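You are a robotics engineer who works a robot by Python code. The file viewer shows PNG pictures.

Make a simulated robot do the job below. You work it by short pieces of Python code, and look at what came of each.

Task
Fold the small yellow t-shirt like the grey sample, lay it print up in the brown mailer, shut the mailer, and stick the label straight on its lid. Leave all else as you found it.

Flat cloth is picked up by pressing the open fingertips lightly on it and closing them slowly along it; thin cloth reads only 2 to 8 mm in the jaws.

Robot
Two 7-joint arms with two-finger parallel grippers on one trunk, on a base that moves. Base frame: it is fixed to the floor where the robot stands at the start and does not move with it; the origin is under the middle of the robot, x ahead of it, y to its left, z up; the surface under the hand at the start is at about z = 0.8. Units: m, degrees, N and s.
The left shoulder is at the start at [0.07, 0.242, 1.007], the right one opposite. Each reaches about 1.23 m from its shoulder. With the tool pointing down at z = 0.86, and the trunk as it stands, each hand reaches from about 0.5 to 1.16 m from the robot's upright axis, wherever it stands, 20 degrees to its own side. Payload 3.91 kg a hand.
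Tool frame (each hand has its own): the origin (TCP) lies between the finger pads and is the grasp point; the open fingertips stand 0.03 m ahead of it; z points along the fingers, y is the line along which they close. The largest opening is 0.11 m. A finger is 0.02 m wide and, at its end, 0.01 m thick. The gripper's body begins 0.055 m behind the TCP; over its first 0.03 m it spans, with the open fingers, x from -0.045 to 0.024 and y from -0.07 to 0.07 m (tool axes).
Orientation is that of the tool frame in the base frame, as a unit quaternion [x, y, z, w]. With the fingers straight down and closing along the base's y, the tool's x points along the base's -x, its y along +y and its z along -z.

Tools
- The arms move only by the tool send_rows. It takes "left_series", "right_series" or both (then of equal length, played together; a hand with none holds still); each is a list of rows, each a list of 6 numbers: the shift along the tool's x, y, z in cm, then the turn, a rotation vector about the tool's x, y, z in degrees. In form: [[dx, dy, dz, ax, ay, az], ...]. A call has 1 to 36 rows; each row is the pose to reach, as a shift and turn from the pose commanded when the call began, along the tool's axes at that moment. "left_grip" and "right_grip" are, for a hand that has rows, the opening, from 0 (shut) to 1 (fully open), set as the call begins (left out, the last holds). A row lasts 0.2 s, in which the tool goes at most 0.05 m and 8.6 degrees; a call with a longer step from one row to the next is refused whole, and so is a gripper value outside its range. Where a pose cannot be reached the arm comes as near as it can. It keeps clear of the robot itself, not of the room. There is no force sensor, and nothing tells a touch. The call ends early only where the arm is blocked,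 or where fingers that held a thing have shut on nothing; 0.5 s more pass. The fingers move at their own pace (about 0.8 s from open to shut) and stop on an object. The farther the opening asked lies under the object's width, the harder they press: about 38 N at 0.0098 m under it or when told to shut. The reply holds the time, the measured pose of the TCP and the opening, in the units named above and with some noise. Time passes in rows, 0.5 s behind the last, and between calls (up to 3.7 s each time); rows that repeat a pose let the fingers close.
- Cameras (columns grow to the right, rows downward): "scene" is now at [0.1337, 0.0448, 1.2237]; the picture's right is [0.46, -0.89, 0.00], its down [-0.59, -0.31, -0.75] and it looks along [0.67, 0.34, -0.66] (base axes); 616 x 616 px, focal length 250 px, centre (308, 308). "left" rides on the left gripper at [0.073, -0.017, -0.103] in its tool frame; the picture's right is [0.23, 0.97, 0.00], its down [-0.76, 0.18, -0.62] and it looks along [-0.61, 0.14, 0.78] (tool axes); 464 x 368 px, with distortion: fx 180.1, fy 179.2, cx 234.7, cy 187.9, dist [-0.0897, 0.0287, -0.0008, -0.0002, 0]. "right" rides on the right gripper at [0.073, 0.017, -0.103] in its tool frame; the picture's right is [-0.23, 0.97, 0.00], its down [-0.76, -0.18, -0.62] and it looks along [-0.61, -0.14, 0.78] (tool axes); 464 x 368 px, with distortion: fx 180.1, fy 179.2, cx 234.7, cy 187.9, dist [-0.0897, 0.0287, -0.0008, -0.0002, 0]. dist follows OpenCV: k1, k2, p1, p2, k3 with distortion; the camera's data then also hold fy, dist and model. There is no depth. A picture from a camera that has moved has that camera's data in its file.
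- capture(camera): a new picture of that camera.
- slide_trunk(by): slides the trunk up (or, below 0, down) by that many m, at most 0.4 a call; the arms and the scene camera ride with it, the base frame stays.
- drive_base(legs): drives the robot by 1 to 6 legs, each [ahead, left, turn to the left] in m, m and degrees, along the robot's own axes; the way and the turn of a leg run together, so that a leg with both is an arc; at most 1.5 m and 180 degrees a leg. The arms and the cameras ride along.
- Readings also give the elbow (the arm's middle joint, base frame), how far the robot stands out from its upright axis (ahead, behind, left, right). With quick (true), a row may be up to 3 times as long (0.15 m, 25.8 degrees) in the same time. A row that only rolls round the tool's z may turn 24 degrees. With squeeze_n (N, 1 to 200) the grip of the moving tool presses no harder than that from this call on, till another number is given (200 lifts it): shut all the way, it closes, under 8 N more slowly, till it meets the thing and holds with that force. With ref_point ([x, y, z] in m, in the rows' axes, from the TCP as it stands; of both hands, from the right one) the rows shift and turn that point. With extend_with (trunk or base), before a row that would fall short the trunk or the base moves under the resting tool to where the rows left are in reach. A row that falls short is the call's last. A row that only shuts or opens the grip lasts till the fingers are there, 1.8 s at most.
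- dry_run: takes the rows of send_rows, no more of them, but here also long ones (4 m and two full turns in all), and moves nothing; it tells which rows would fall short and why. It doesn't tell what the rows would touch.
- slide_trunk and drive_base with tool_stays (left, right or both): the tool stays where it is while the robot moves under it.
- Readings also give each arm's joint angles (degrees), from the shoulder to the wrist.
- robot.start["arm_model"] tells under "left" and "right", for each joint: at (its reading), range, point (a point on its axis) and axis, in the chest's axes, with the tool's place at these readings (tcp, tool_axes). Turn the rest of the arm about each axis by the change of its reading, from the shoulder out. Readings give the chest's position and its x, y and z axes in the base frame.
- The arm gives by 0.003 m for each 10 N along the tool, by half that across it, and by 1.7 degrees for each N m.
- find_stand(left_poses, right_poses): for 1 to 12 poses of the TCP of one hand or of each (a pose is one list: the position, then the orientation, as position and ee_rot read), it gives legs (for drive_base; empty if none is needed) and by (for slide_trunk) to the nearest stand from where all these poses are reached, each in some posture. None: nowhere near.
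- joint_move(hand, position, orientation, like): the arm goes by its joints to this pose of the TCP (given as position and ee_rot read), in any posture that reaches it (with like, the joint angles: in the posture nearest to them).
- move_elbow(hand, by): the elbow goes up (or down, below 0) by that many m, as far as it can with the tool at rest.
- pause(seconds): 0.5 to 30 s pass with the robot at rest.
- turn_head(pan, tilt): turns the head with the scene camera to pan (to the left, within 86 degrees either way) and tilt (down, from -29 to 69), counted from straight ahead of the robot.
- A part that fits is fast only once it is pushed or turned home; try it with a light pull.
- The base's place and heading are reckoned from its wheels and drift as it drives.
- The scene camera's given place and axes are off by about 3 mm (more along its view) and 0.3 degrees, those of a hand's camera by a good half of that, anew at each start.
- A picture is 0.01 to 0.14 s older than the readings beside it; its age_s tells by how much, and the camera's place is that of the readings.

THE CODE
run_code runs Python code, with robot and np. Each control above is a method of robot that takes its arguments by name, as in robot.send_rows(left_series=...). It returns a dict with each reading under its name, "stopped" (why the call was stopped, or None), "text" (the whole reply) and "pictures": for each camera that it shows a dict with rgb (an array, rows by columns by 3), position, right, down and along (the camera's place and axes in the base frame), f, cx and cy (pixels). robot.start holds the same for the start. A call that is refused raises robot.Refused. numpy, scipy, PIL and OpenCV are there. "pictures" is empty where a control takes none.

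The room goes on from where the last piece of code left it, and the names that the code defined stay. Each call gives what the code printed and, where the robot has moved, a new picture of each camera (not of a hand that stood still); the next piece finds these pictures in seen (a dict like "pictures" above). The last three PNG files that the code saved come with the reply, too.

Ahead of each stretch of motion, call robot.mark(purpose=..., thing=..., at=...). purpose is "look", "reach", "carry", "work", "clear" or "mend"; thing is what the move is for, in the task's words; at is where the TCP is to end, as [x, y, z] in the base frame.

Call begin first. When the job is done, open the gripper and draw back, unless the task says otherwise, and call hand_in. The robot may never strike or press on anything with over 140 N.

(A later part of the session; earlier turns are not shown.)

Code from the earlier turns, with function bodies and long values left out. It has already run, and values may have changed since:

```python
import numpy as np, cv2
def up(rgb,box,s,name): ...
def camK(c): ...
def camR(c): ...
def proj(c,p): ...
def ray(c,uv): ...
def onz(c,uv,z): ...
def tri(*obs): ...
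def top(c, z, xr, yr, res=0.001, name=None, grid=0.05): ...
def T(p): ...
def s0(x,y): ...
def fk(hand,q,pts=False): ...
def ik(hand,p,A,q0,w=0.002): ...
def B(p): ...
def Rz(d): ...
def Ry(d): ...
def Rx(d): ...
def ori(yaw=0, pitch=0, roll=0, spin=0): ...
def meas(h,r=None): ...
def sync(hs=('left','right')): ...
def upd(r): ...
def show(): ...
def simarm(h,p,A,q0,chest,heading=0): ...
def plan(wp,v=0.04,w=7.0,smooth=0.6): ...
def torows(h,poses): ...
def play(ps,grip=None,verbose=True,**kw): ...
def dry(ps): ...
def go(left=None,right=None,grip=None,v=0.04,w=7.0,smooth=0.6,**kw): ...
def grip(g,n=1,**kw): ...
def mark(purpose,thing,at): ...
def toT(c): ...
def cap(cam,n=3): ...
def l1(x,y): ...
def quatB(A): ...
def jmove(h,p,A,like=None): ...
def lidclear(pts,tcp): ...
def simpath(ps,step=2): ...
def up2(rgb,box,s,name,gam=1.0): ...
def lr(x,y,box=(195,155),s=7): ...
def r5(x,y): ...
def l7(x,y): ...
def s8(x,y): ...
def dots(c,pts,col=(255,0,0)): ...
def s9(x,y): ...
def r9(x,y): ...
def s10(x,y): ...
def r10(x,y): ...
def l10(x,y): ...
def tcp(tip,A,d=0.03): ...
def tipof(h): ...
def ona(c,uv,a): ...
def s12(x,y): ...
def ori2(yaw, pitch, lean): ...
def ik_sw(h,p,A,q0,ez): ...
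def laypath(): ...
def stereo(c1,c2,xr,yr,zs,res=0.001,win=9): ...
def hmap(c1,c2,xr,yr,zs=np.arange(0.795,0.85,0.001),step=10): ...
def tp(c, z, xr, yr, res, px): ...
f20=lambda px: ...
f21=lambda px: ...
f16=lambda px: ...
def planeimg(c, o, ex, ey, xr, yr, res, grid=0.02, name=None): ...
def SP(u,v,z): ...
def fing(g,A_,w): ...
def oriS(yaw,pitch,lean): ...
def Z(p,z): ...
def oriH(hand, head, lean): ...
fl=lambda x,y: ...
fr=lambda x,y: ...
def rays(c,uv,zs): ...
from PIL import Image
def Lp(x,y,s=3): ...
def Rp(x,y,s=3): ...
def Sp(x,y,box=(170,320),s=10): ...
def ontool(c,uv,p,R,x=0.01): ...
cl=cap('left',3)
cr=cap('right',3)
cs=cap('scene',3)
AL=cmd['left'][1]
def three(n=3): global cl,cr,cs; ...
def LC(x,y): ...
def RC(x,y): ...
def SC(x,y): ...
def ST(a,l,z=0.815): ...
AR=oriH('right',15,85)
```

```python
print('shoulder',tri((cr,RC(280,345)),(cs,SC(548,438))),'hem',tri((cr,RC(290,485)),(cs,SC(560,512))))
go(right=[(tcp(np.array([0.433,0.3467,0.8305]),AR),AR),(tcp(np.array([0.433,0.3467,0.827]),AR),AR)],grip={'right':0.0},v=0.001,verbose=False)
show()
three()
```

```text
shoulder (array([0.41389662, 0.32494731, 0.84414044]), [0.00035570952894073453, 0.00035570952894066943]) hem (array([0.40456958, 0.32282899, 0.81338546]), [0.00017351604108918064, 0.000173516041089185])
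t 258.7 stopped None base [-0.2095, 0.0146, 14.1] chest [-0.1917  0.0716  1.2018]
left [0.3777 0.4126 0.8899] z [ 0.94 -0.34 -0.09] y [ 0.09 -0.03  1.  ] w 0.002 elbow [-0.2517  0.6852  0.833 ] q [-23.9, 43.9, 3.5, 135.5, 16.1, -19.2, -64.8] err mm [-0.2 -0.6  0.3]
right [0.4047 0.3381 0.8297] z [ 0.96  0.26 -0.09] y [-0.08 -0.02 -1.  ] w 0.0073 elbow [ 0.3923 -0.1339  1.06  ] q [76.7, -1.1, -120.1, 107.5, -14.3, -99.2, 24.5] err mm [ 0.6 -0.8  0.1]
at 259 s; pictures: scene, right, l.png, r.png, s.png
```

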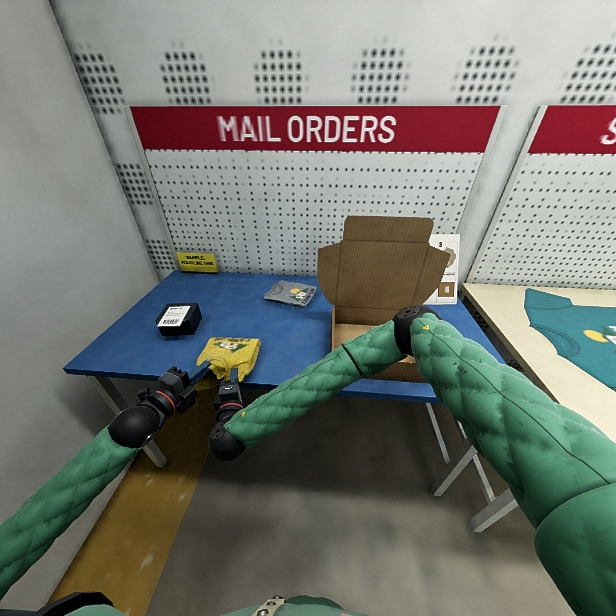

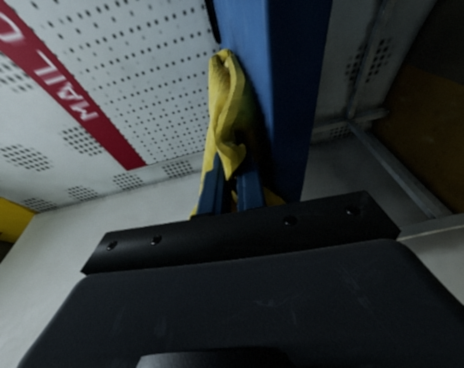

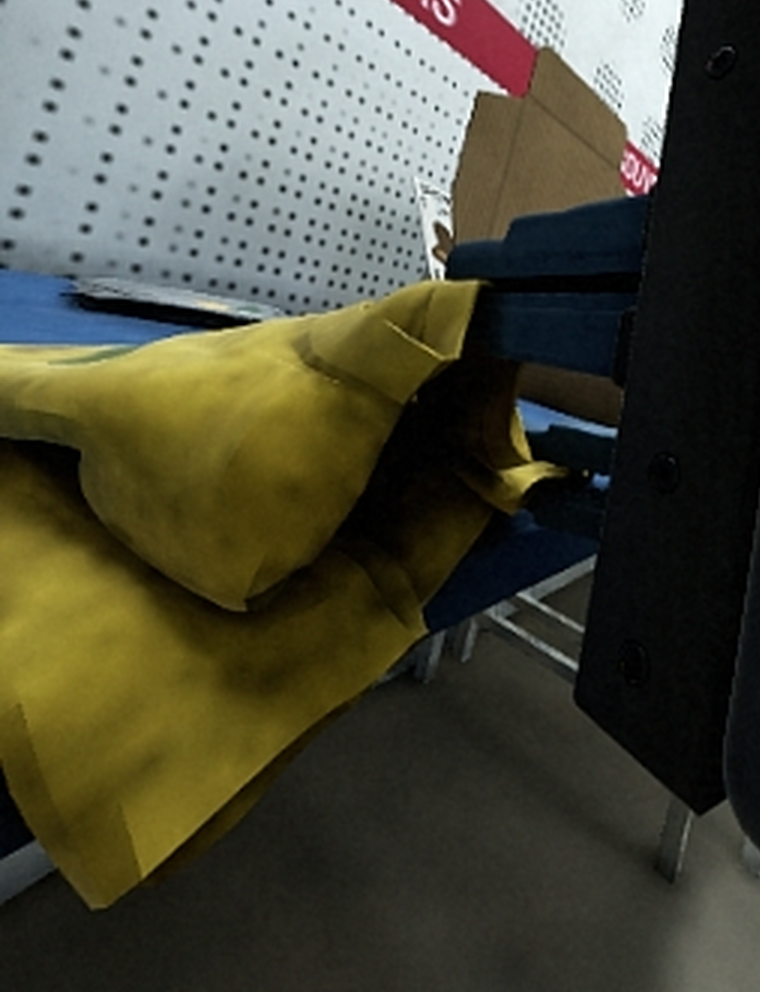

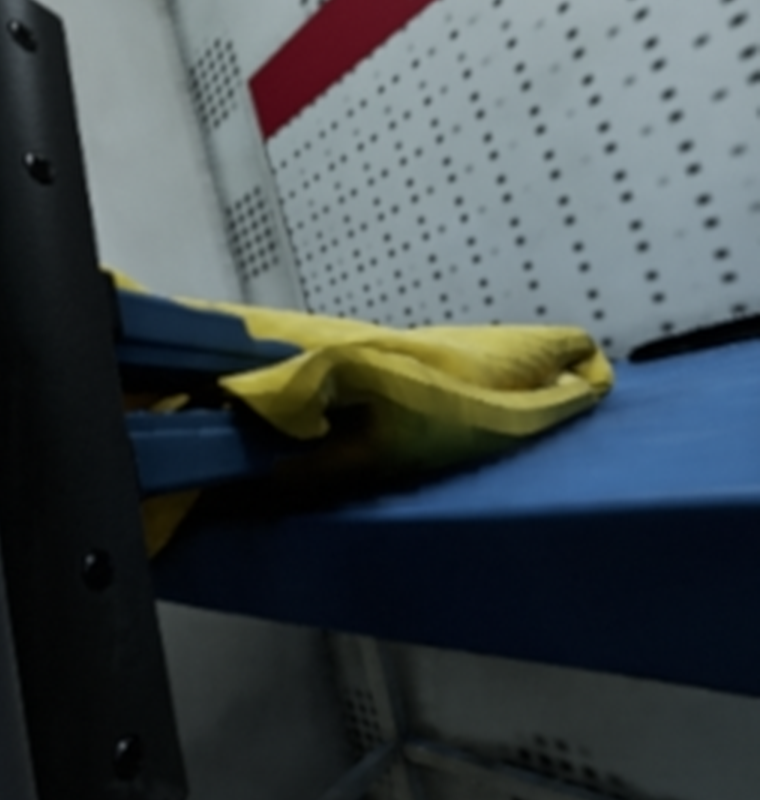

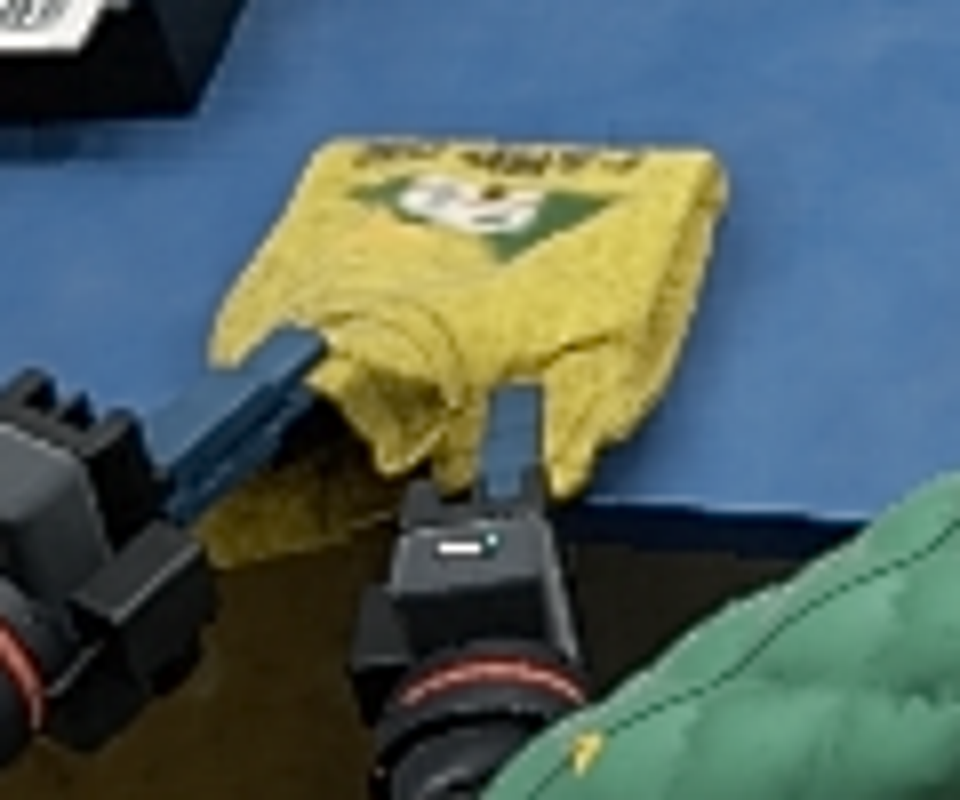

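```python
print('L hem',ona(cl,LC(100,908),0.393),ona(cl,LC(100,908),0.397))
ALr=AL  # roll a little so that the left side of the collar rises
zl=AL[:,2]
from scipy.spatial.transform import Rotation as Rot
ALr=Rot.from_rotvec(zl*np.radians(12)).as_matrix()@AL
print('left side dir z',(ALr[:,0]).round(2),(AL[:,0]).round(2))
mark('mend','t-shirt left shoulder (lay it out flat)',tcp(np.array([0.409,0.430,0.899]),ALr))
go(left=[(tcp(np.array([0.409,0.430,0.899]),ALr),ALr)],right=[(tcp(np.array([0.420,0.356,0.855]),AR),AR)],v=0.008,w=4)
three()
for xy in [(235,610)]: pass
```

```text
L hem [0.393      0.4669846  0.77490847] [0.397      0.46479574 0.77008551]
left side dir z [0.35 0.91 0.21] [ 0.34  0.94 -0.  ]
t 260.4 stopped None base [-0.2095, 0.0145, 14.1] chest [-0.1918  0.072   1.2018]
left [0.3809 0.4396 0.9017] z [ 0.94 -0.34 -0.09] y [ 0.01 -0.22  0.98] w 0.002 elbow [-0.2495  0.7187  0.869 ] q [-25.9, 48.9, 6.0, 134.7, 12.7, -16.6, -68.4] err mm [-0.  -0.6  0.1]
right [0.392  0.3471 0.8574] z [ 0.96  0.26 -0.09] y [-0.08 -0.02 -1.  ] w 0.0073 elbow [ 0.3942 -0.1261  1.072 ] q [77.8, -1.9, -118.4, 109.6, -12.8, -101.0, 22.8] err mm [ 0.9 -1.2 -0.2]
at 260 s; pictures: scene, right, left, l.png, r.png, s.png
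```

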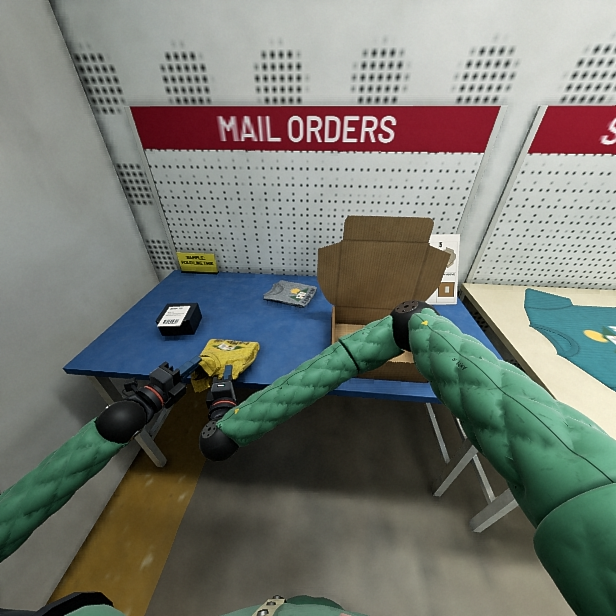

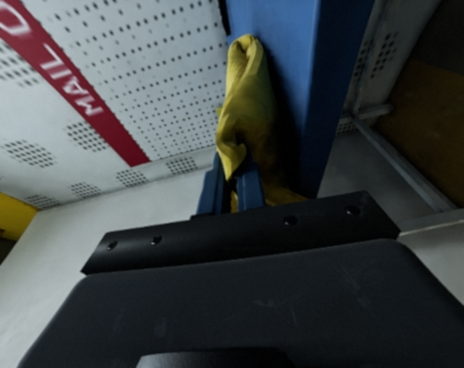

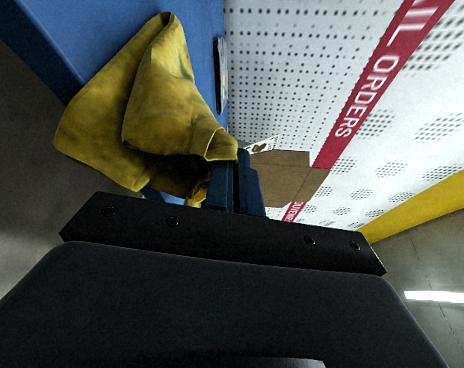

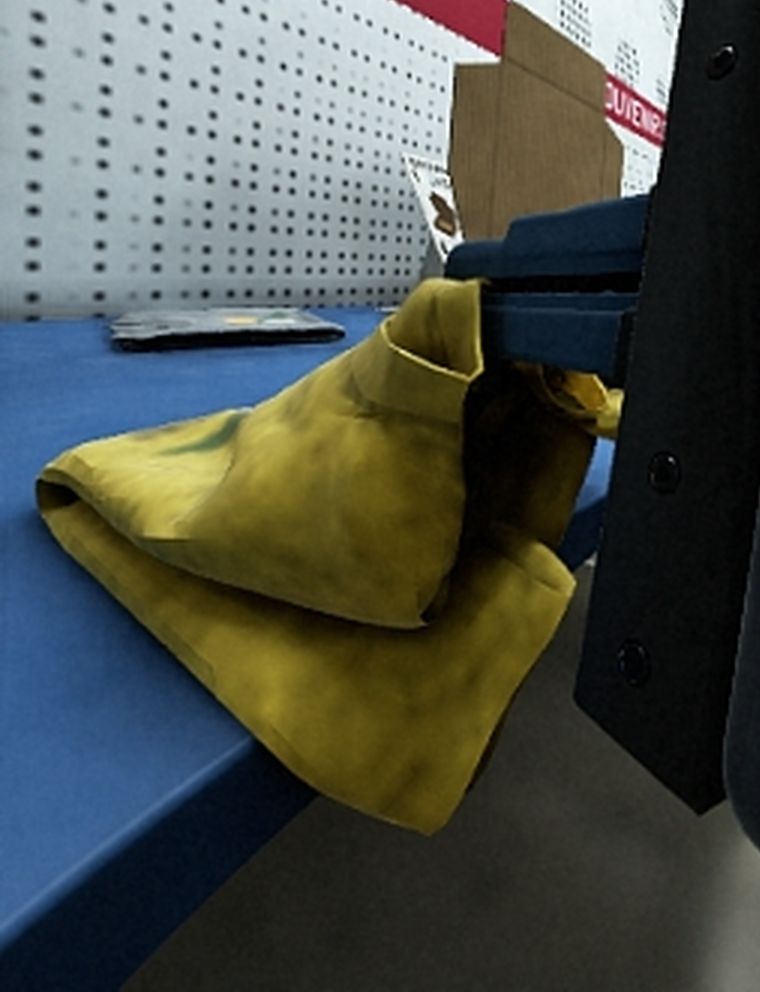

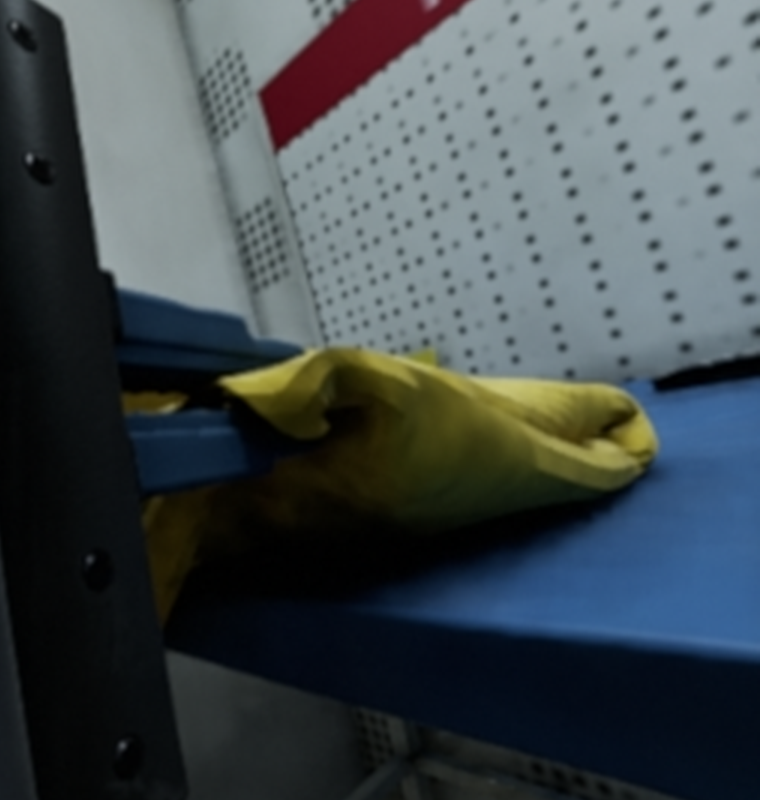

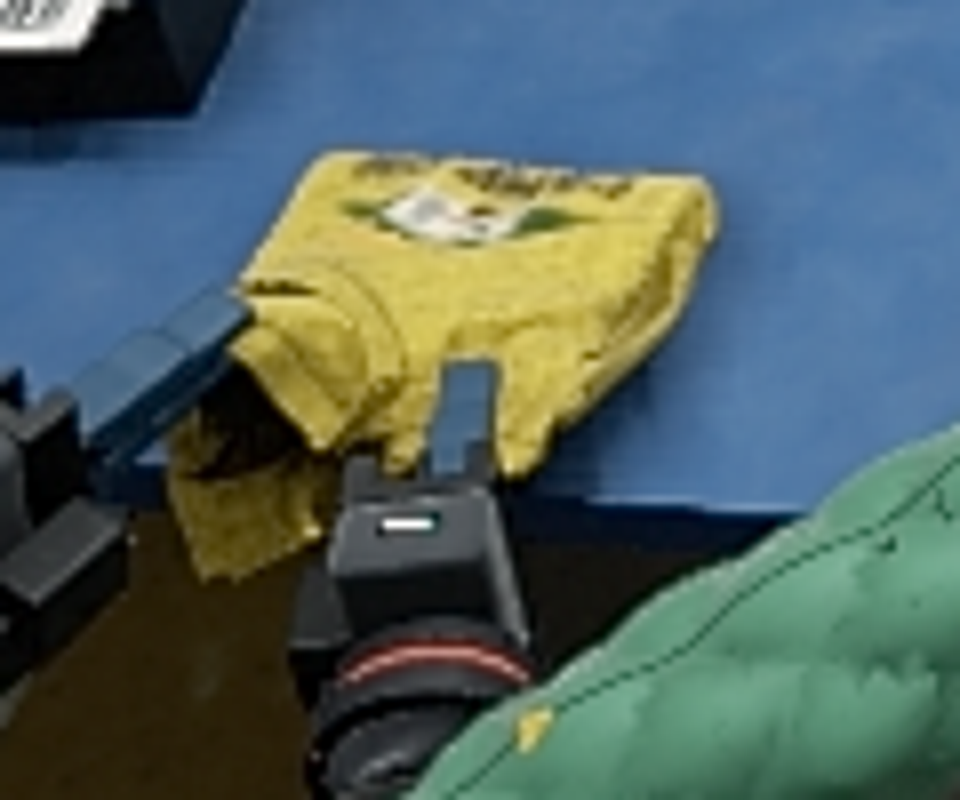

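```python
print('L shoulder',tri((cl,LC(425,625)),(cs,SC(190,478))))
print('L hem',tri((cl,LC(430,833)),(cs,SC(205,582))))
print('L flap inner',tri((cl,LC(573,585)),(cs,SC(315,535))))
print('fold L',tri((cl,LC(45,470)),(cs,SC(322,157))))
print('lower left edge at table edge',onz(cl,LC(250,735),0.8), onz(cl,LC(0,925),0.8))
print('neck side L',tri((cl,LC(470,378)),(cs,SC(225,345))))
```

```text
L shoulder (array([0.39531869, 0.45884548, 0.82400783]), [0.003370220041550413, 0.003370220041550596])
L hem (array([0.38655874, 0.46221523, 0.77571516]), [0.002043053772567017, 0.002043053772566843])
L flap inner (array([0.38315273, 0.40873334, 0.81315872]), [0.0030166085742177958, 0.003016608574218036])
fold L (array([0.5781124 , 0.48490724, 0.81621601]), [0.0031227038852370283, 0.0031227038852369837])
lower left edge at table edge [0.41737317 0.48667804 0.8       ] [0.41757818 0.52221342 0.8       ]
neck side L (array([0.40818557, 0.43521195, 0.87976831]), [0.006359086512233857, 0.00635908651223394])
at 260 s; pictures: none, as the robot has not moved
```

```python
ALh=Rot.from_rotvec(zl*np.radians(6)).as_matrix()@AL
mark('work','t-shirt (lay the top half flat)',tcp(np.array([0.397,0.408,0.829]),AL))
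Lw=[((0.410,0.445,0.895),ALr),((0.410,0.445,0.876),ALr),((0.403,0.428,0.849),ALh),((0.397,0.408,0.829),AL)]
Rw=[(0.421,0.371,0.853),(0.421,0.369,0.842),(0.421,0.352,0.829),(0.421,0.338,0.821)]
go(left=[(tcp(np.array(p),A),A) for p,A in Lw],right=[(tcp(np.array(p),AR),AR) for p in Rw],v=0.009,w=4,smooth=0.4)
three()
```

```text
t 263.3 stopped None base [-0.2095, 0.0146, 14.1] chest [-0.1919  0.0716  1.2016]
left [0.3694 0.418  0.8316] z [ 0.93 -0.34 -0.09] y [ 0.08 -0.03  1.  ] w 0.002 elbow [-0.2745  0.6724  0.8281] q [-26.6, 42.1, 1.6, 131.0, 13.3, -12.3, -65.6] err mm [ 0.5 -0.2 -0. ]
right [0.3931 0.3303 0.8232] z [ 0.96  0.26 -0.09] y [-0.08 -0.02 -1.  ] w 0.0073 elbow [ 0.3903 -0.1375  1.053 ] q [76.0, -0.8, -120.8, 108.6, -15.3, -100.4, 24.5] err mm [ 1.   0.1 -0.4]
at 263 s; pictures: scene, right, left, l.png, r.png, s.png
```

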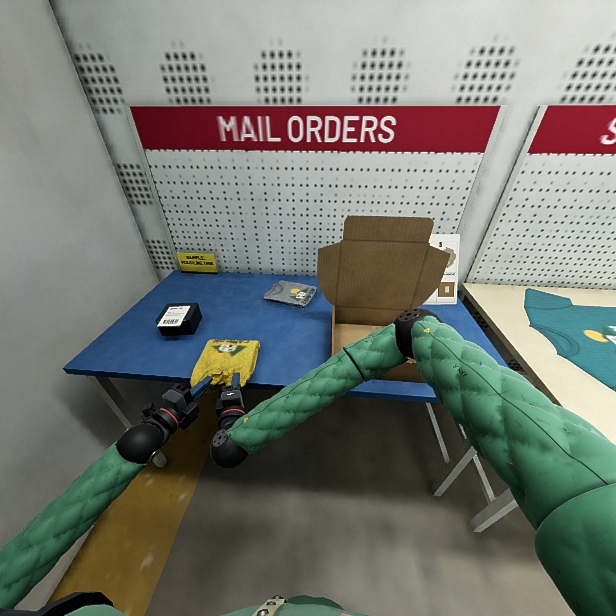

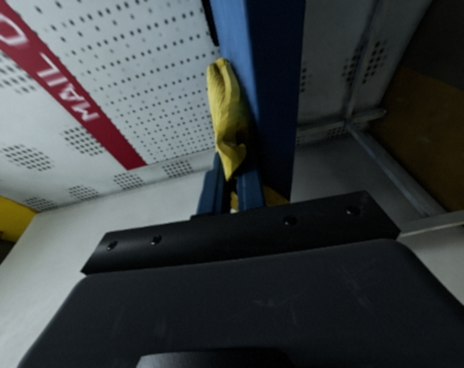

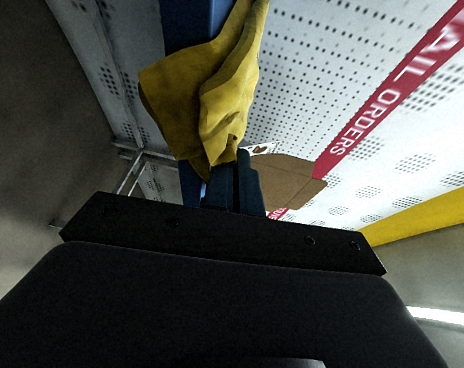

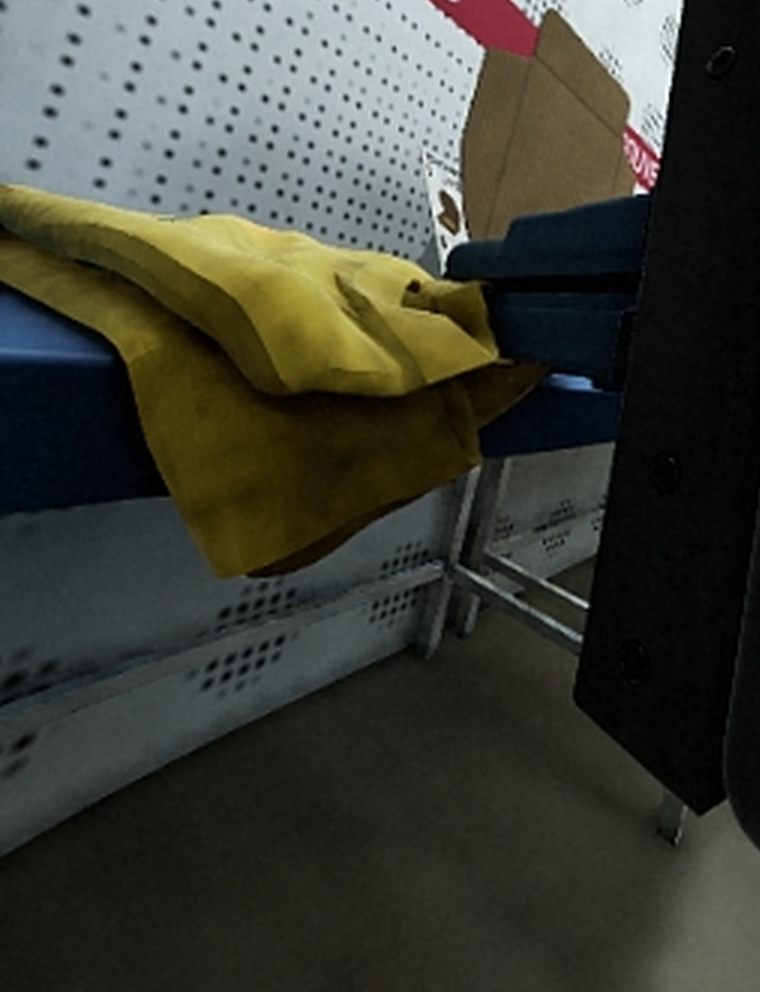

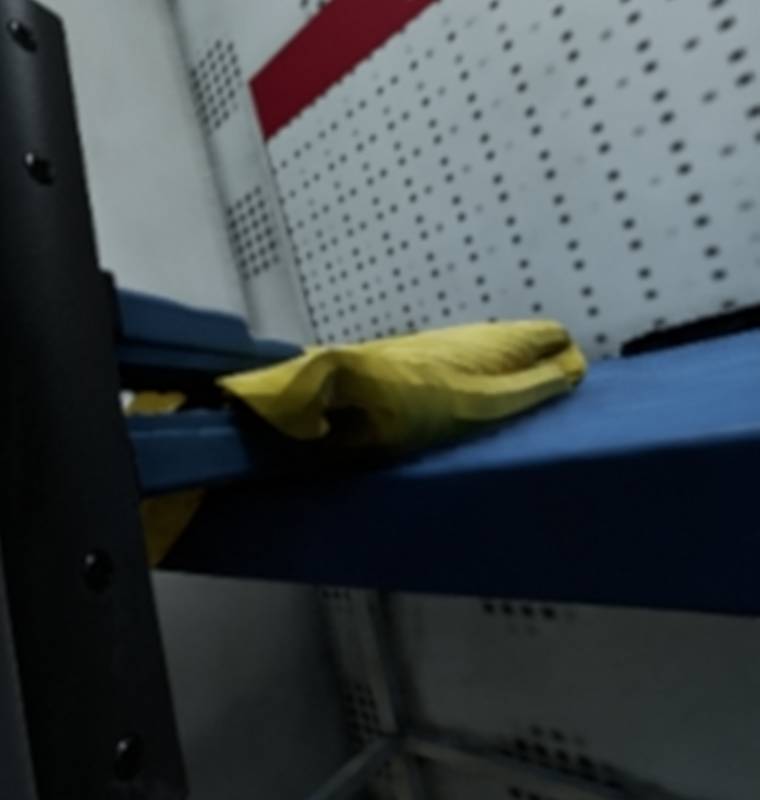

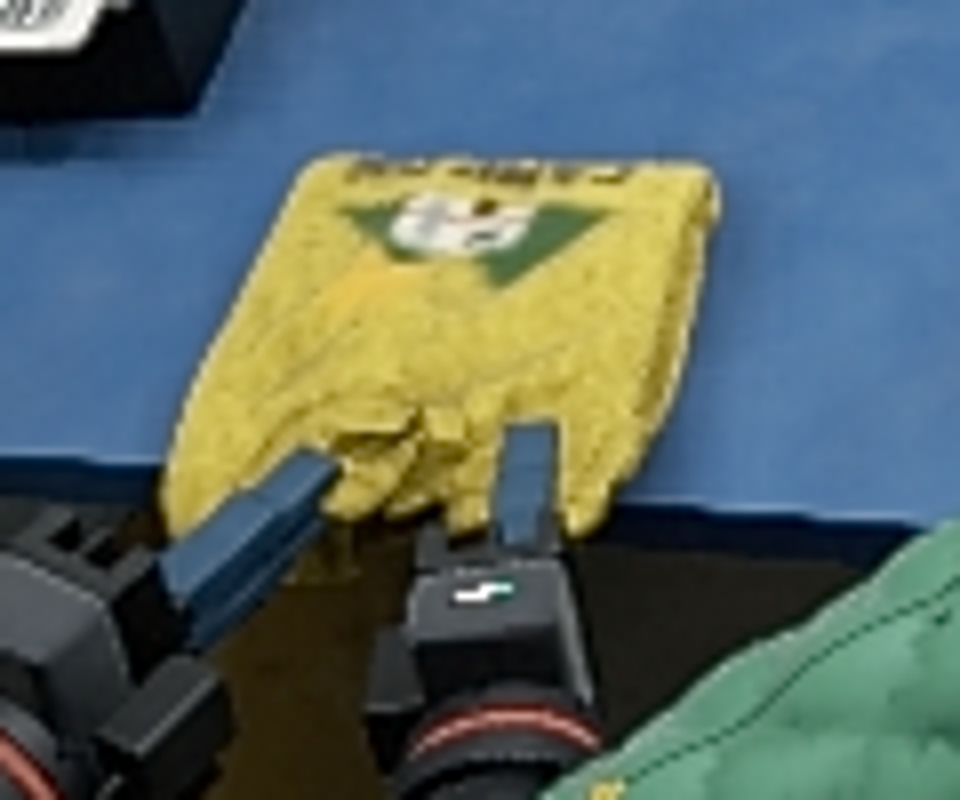

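```python
c0=cl
AL2=oriH('left',-15,85)
mark('reach','t-shirt, left corner (all layers)',tcp(np.array([0.43,0.455,0.826]),AL2))
go(left=[(tcp(np.array([0.395,0.409,0.828]),AL),AL),(tcp(np.array([0.36,0.422,0.826]),AL),AL)],grip={'left':0.13},v=0.008,smooth=0.3,verbose=False)
go(left=[(tcp(np.array([0.352,0.445,0.815]),AL),AL),(tcp(np.array([0.358,0.472,0.795]),AL2),AL2)],grip={'left':0.82},v=0.015,w=4)
three()
```

```text
t 266.6 stopped None base [-0.2095, 0.0146, 14.1] chest [-0.1925  0.0716  1.2016]
left [0.3292 0.4793 0.7975] z [ 0.96 -0.26 -0.09] y [ 0.09 -0.03  1.  ] w 0.0904 elbow [-0.3402  0.6568  0.844 ] q [-35.6, 39.4, 9.0, 128.9, 11.6, -6.0, -65.0] err mm [ 0.1 -0.4 -0.1]
right [0.3931 0.33   0.8236] z [ 0.96  0.26 -0.09] y [-0.08 -0.02 -1.  ] w 0.0073 elbow [ 0.3903 -0.1375  1.053 ] q [76.0, -0.7, -120.7, 108.6, -15.3, -100.3, 24.5] err mm [ 1.  -0.3 -0. ]
at 267 s; pictures: scene, left, l.png, r.png, s.png
```

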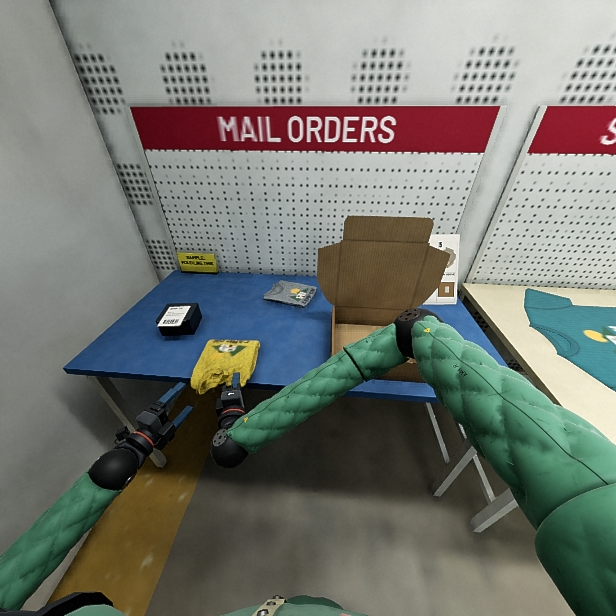

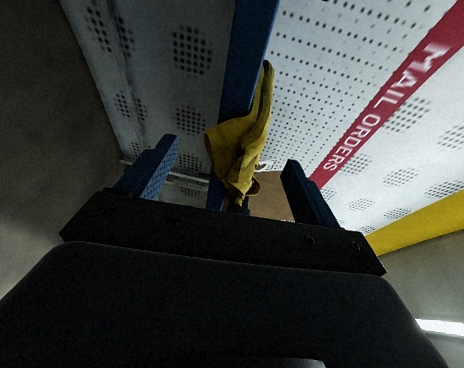

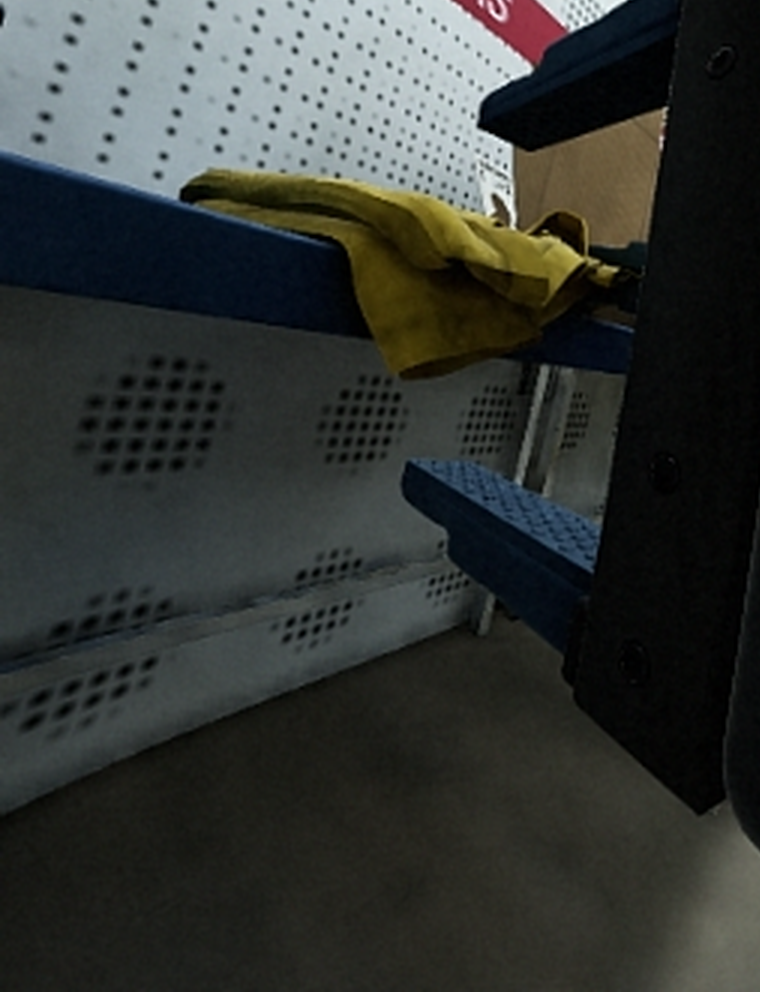

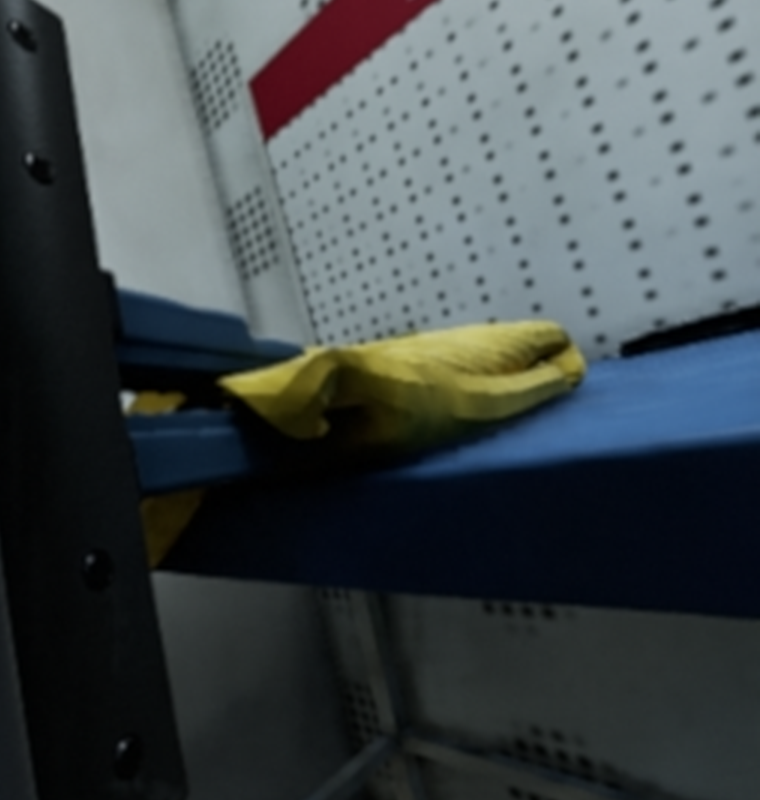

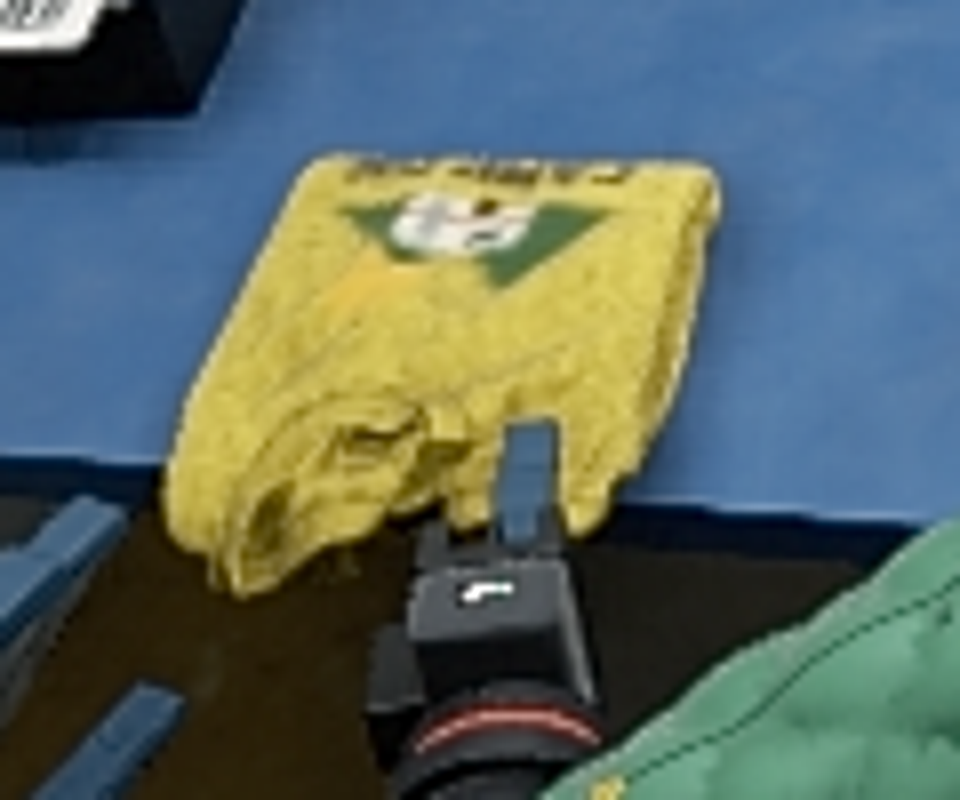

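```python
print('L hem',tri((cl,LC(400,377)),(c0,LC(220,575))), tri((cl,LC(400,377)),(cs,SC(212,585))))
print('L shoulder',tri((cl,LC(445,266)),(c0,LC(285,392))), tri((cl,LC(445,266)),(cs,SC(175,540))))
print('neck side',tri((cl,LC(545,308)),(cs,SC(238,598))))
print('edge',tri((cl,LC(343,243)),(c0,LC(122,352))))
top(cs,0.815,(0.33,0.65),(0.25,0.57),0.0004,'s.png',0.02)
```

```text
L hem (array([0.39465296, 0.46041715, 0.760876  ]), [0.001243817908924832, 0.0012438179089249732]) (array([0.39271801, 0.46357136, 0.76328653]), [0.0033138381910403883, 0.0033138381910404516])
L shoulder (array([0.38268608, 0.46348625, 0.80043154]), [0.0016005676264658011, 0.0016005676264655572]) (array([0.38443506, 0.46330923, 0.80210407]), [0.0033275404258824924, 0.0033275404258827183])
neck side (array([0.36522291, 0.43207239, 0.79678608]), [0.0035563322357673767, 0.0035563322357673077])
edge (array([0.41445227, 0.48018699, 0.79964406]), [8.056420297522961e-06, 8.05642029752527e-06])
at 267 s; pictures: s.png
```

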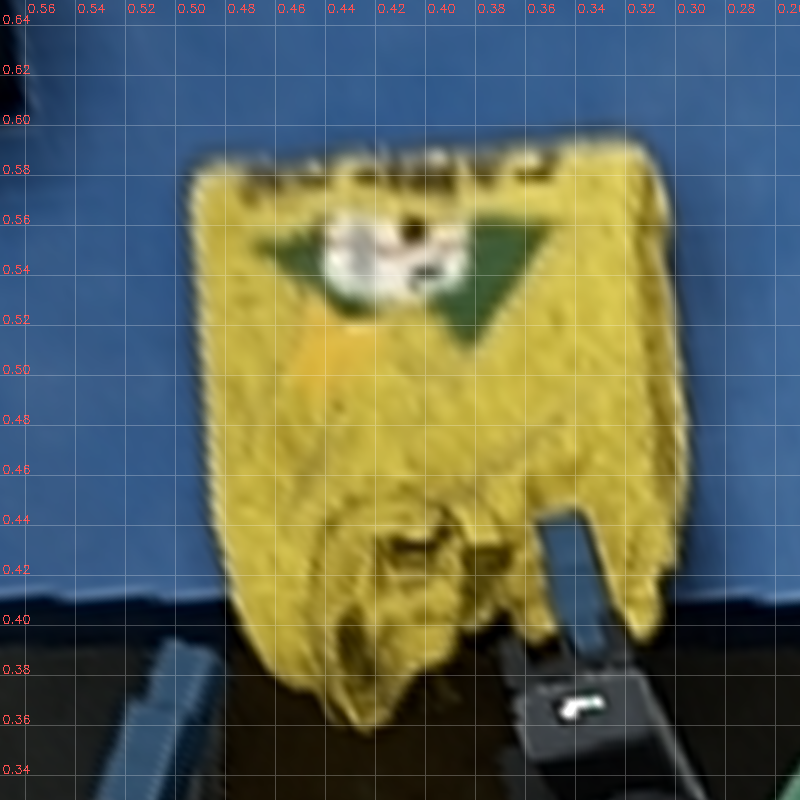

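```python
mark('reach','t-shirt, left corner (all layers)',tcp(np.array([0.411,0.452,0.822]),AL2))
go(left=[(tcp(np.array([0.4135,0.452,0.795]),AL2),AL2)],v=0.016,verbose=False)
go(left=[(tcp(np.array([0.413,0.452,0.806]),AL2),AL2),(tcp(np.array([0.411,0.452,0.822]),AL2),AL2)],grip={'left':0.36},v=0.007)
three()
```

```text
t 269.8 stopped None base [-0.2095, 0.0146, 14.1] chest [-0.192   0.0716  1.202 ]
left [0.3826 0.459  0.8247] z [ 0.96 -0.26 -0.09] y [ 0.09 -0.02  1.  ] w 0.0505 elbow [-0.2825  0.6527  0.813 ] q [-26.5, 39.1, 5.4, 128.5, 16.4, -12.9, -69.2] err mm [ 0.5 -0.8  0.1]
right [0.393  0.33   0.8237] z [ 0.96  0.26 -0.09] y [-0.08 -0.02 -1.  ] w 0.0073 elbow [ 0.3903 -0.1375  1.054 ] q [76.0, -0.7, -120.8, 108.6, -15.3, -100.4, 24.5] err mm [ 0.9 -0.2  0.1]
at 271 s; pictures: scene, left, l.png, r.png, s.png
```

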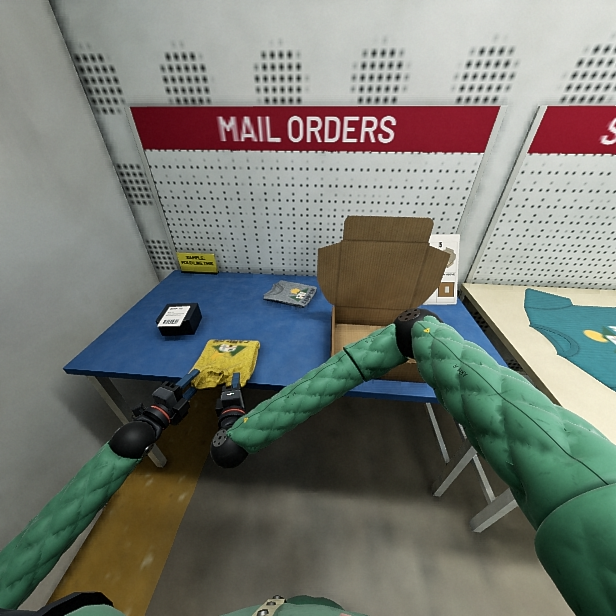

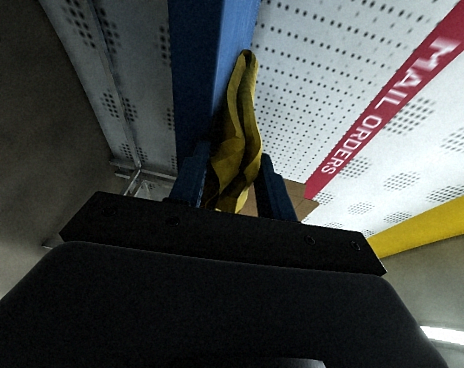

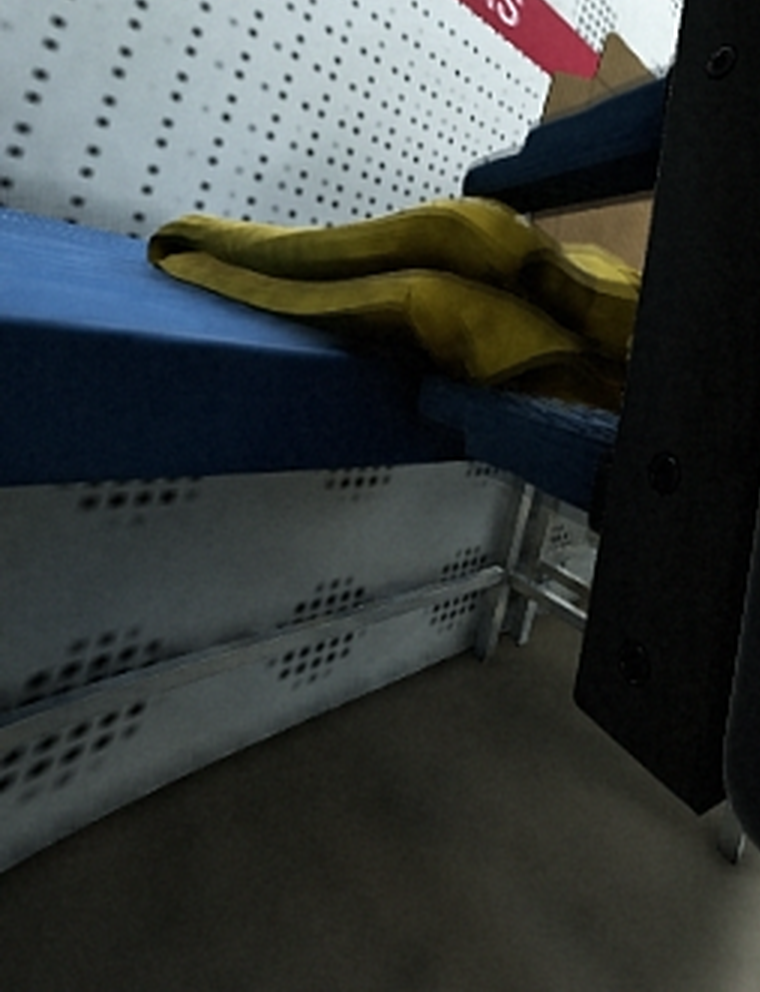

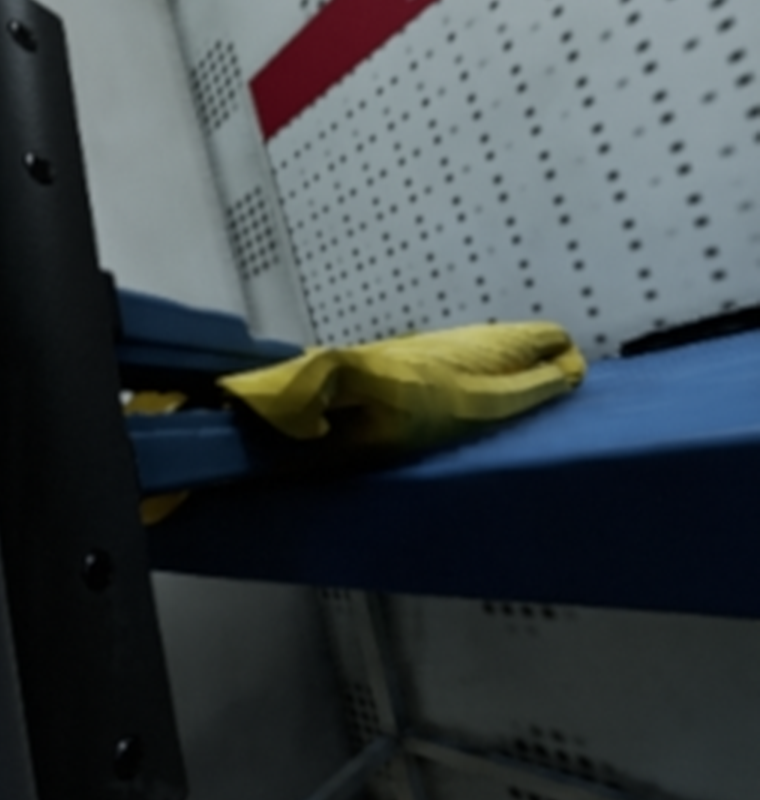

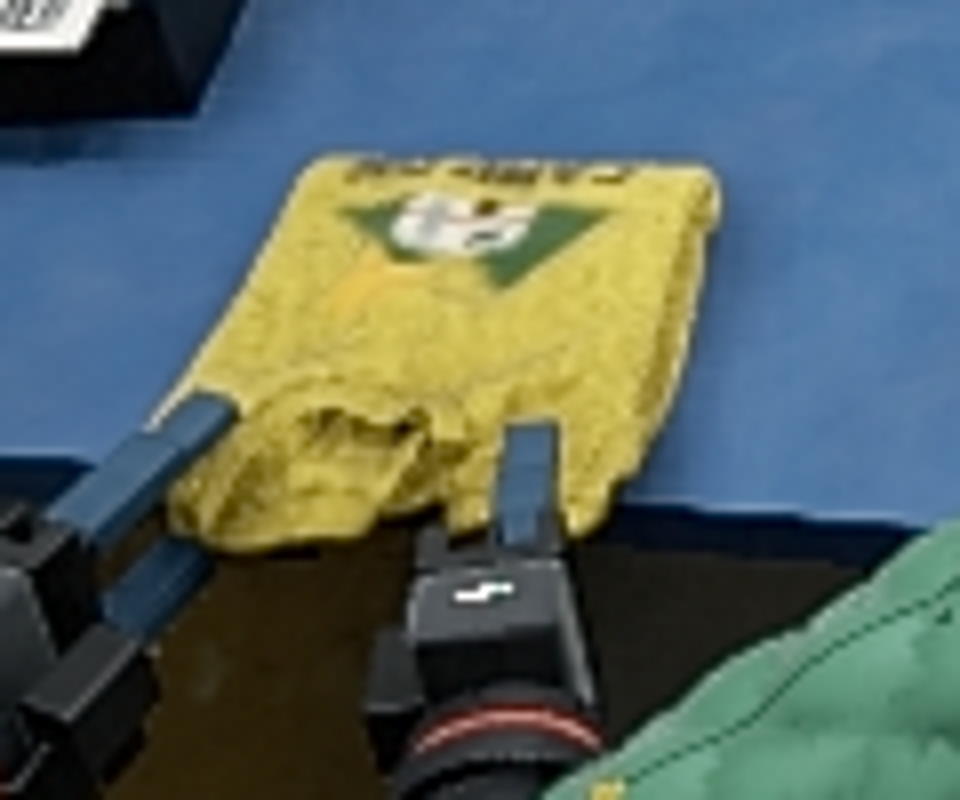

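```python
cl=cap('left',8)
a=np.rot90(cl['rgb'],1).astype(float)
a=(255*(a/255)**0.6).clip(0,255).astype(np.uint8)
Image.fromarray(a[180:290,100:230]).resize((130*9,110*9),Image.BICUBIC).save('l.png')
pL,RL=meas('left')
for xy in [(475,382),(420,380),(530,262),(410,290),(580,350)]:
    print(xy,[np.round(ontool(cl,LC(*xy),pL,RL,x),3) for x in (0.005,0.015,0.025)])
```

```text
(475, 382) [array([ 0.005, -0.024,  0.009]), array([ 0.015, -0.023, -0.008]), array([ 0.025, -0.022, -0.025])]
(420, 380) [array([ 0.005, -0.028,  0.04 ]), array([ 0.015, -0.026,  0.018]), array([ 0.025, -0.025, -0.003])]
(530, 262) [array([ 0.005,  0.005, -0.004]), array([ 0.015,  0.002, -0.019]), array([ 0.025, -0.002, -0.034])]
(410, 290) [array([ 0.005, -0.002,  0.061]), array([ 0.015, -0.004,  0.036]), array([ 0.025, -0.006,  0.012])]
(580, 350) [array([ 0.005, -0.013, -0.027]), array([ 0.015, -0.014, -0.038]), array([ 0.025, -0.014, -0.05 ])]
at 271 s; pictures: l.png
```

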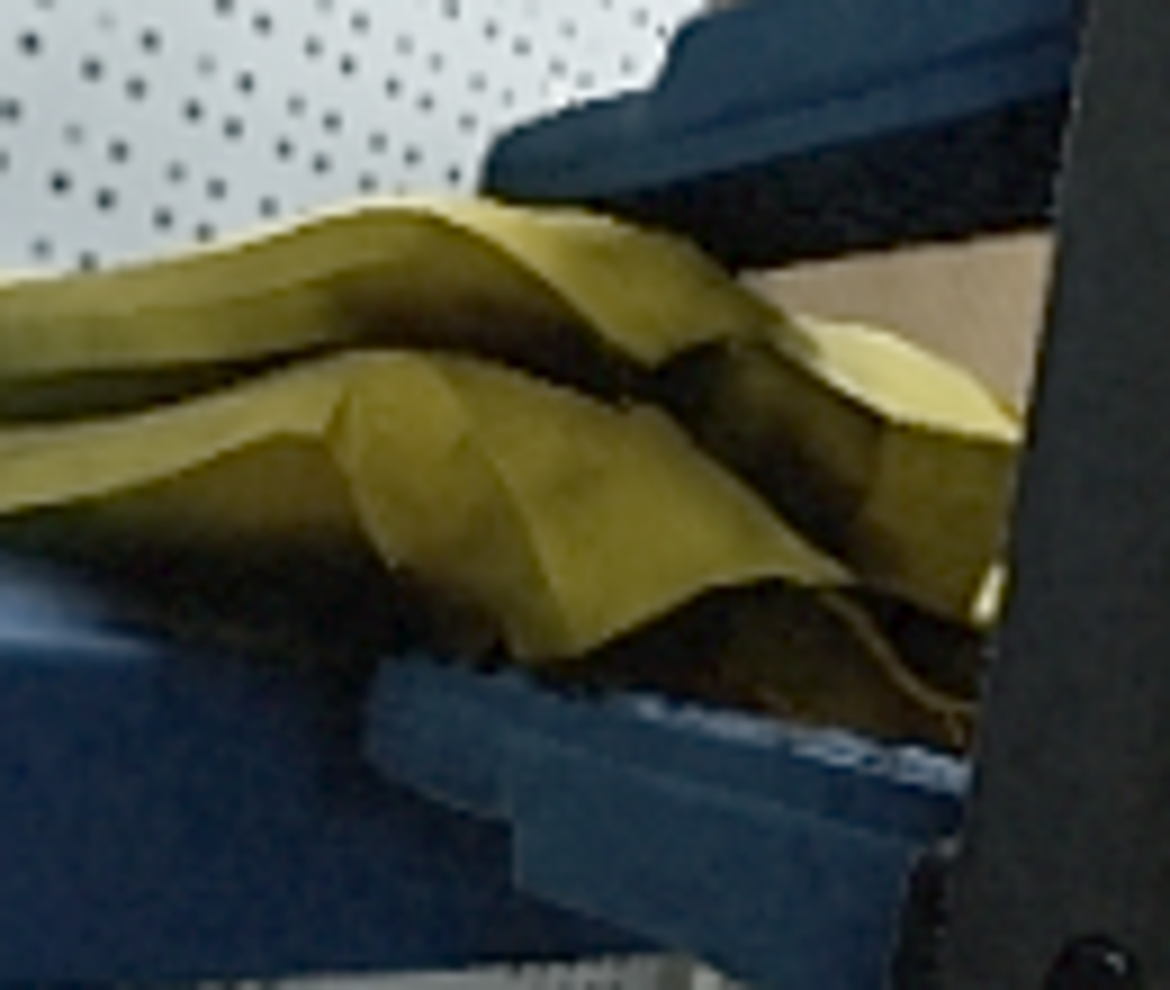

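```python
go(left=[(tcp(np.array([0.403,0.461,0.826]),AL2),AL2)],v=0.005,verbose=False)
cl=cap('left',6)
a=np.rot90(cl['rgb'],1).astype(float)
a=(255*(a/255)**0.6).clip(0,255).astype(np.uint8)
Image.fromarray(a[180:290,100:230]).resize((130*8,110*8),Image.BICUBIC).save('l.png')
cs=cap('scene',3); up2(cs['rgb'],(170,320,290,420),8,'s.png',0.8); show()
```

```text
t 272.2 stopped None base [-0.2095, 0.0146, 14.1] chest [-0.1921  0.0716  1.202 ]
left [0.3744 0.4682 0.8291] z [ 0.96 -0.26 -0.09] y [ 0.09 -0.03  1.  ] w 0.0396 elbow [-0.2907  0.661   0.824 ] q [-28.3, 40.1, 7.0, 129.1, 16.8, -12.3, -68.6] err mm [ 0.3 -0.5  0.5]
right [0.3931 0.33   0.8237] z [ 0.96  0.26 -0.09] y [-0.08 -0.02 -1.  ] w 0.0073 elbow [ 0.3903 -0.1375  1.054 ] q [76.0, -0.7, -120.8, 108.6, -15.3, -100.4, 24.5] err mm [ 1.  -0.3  0.1]
at 272 s; pictures: scene, left, l.png, s.png
```

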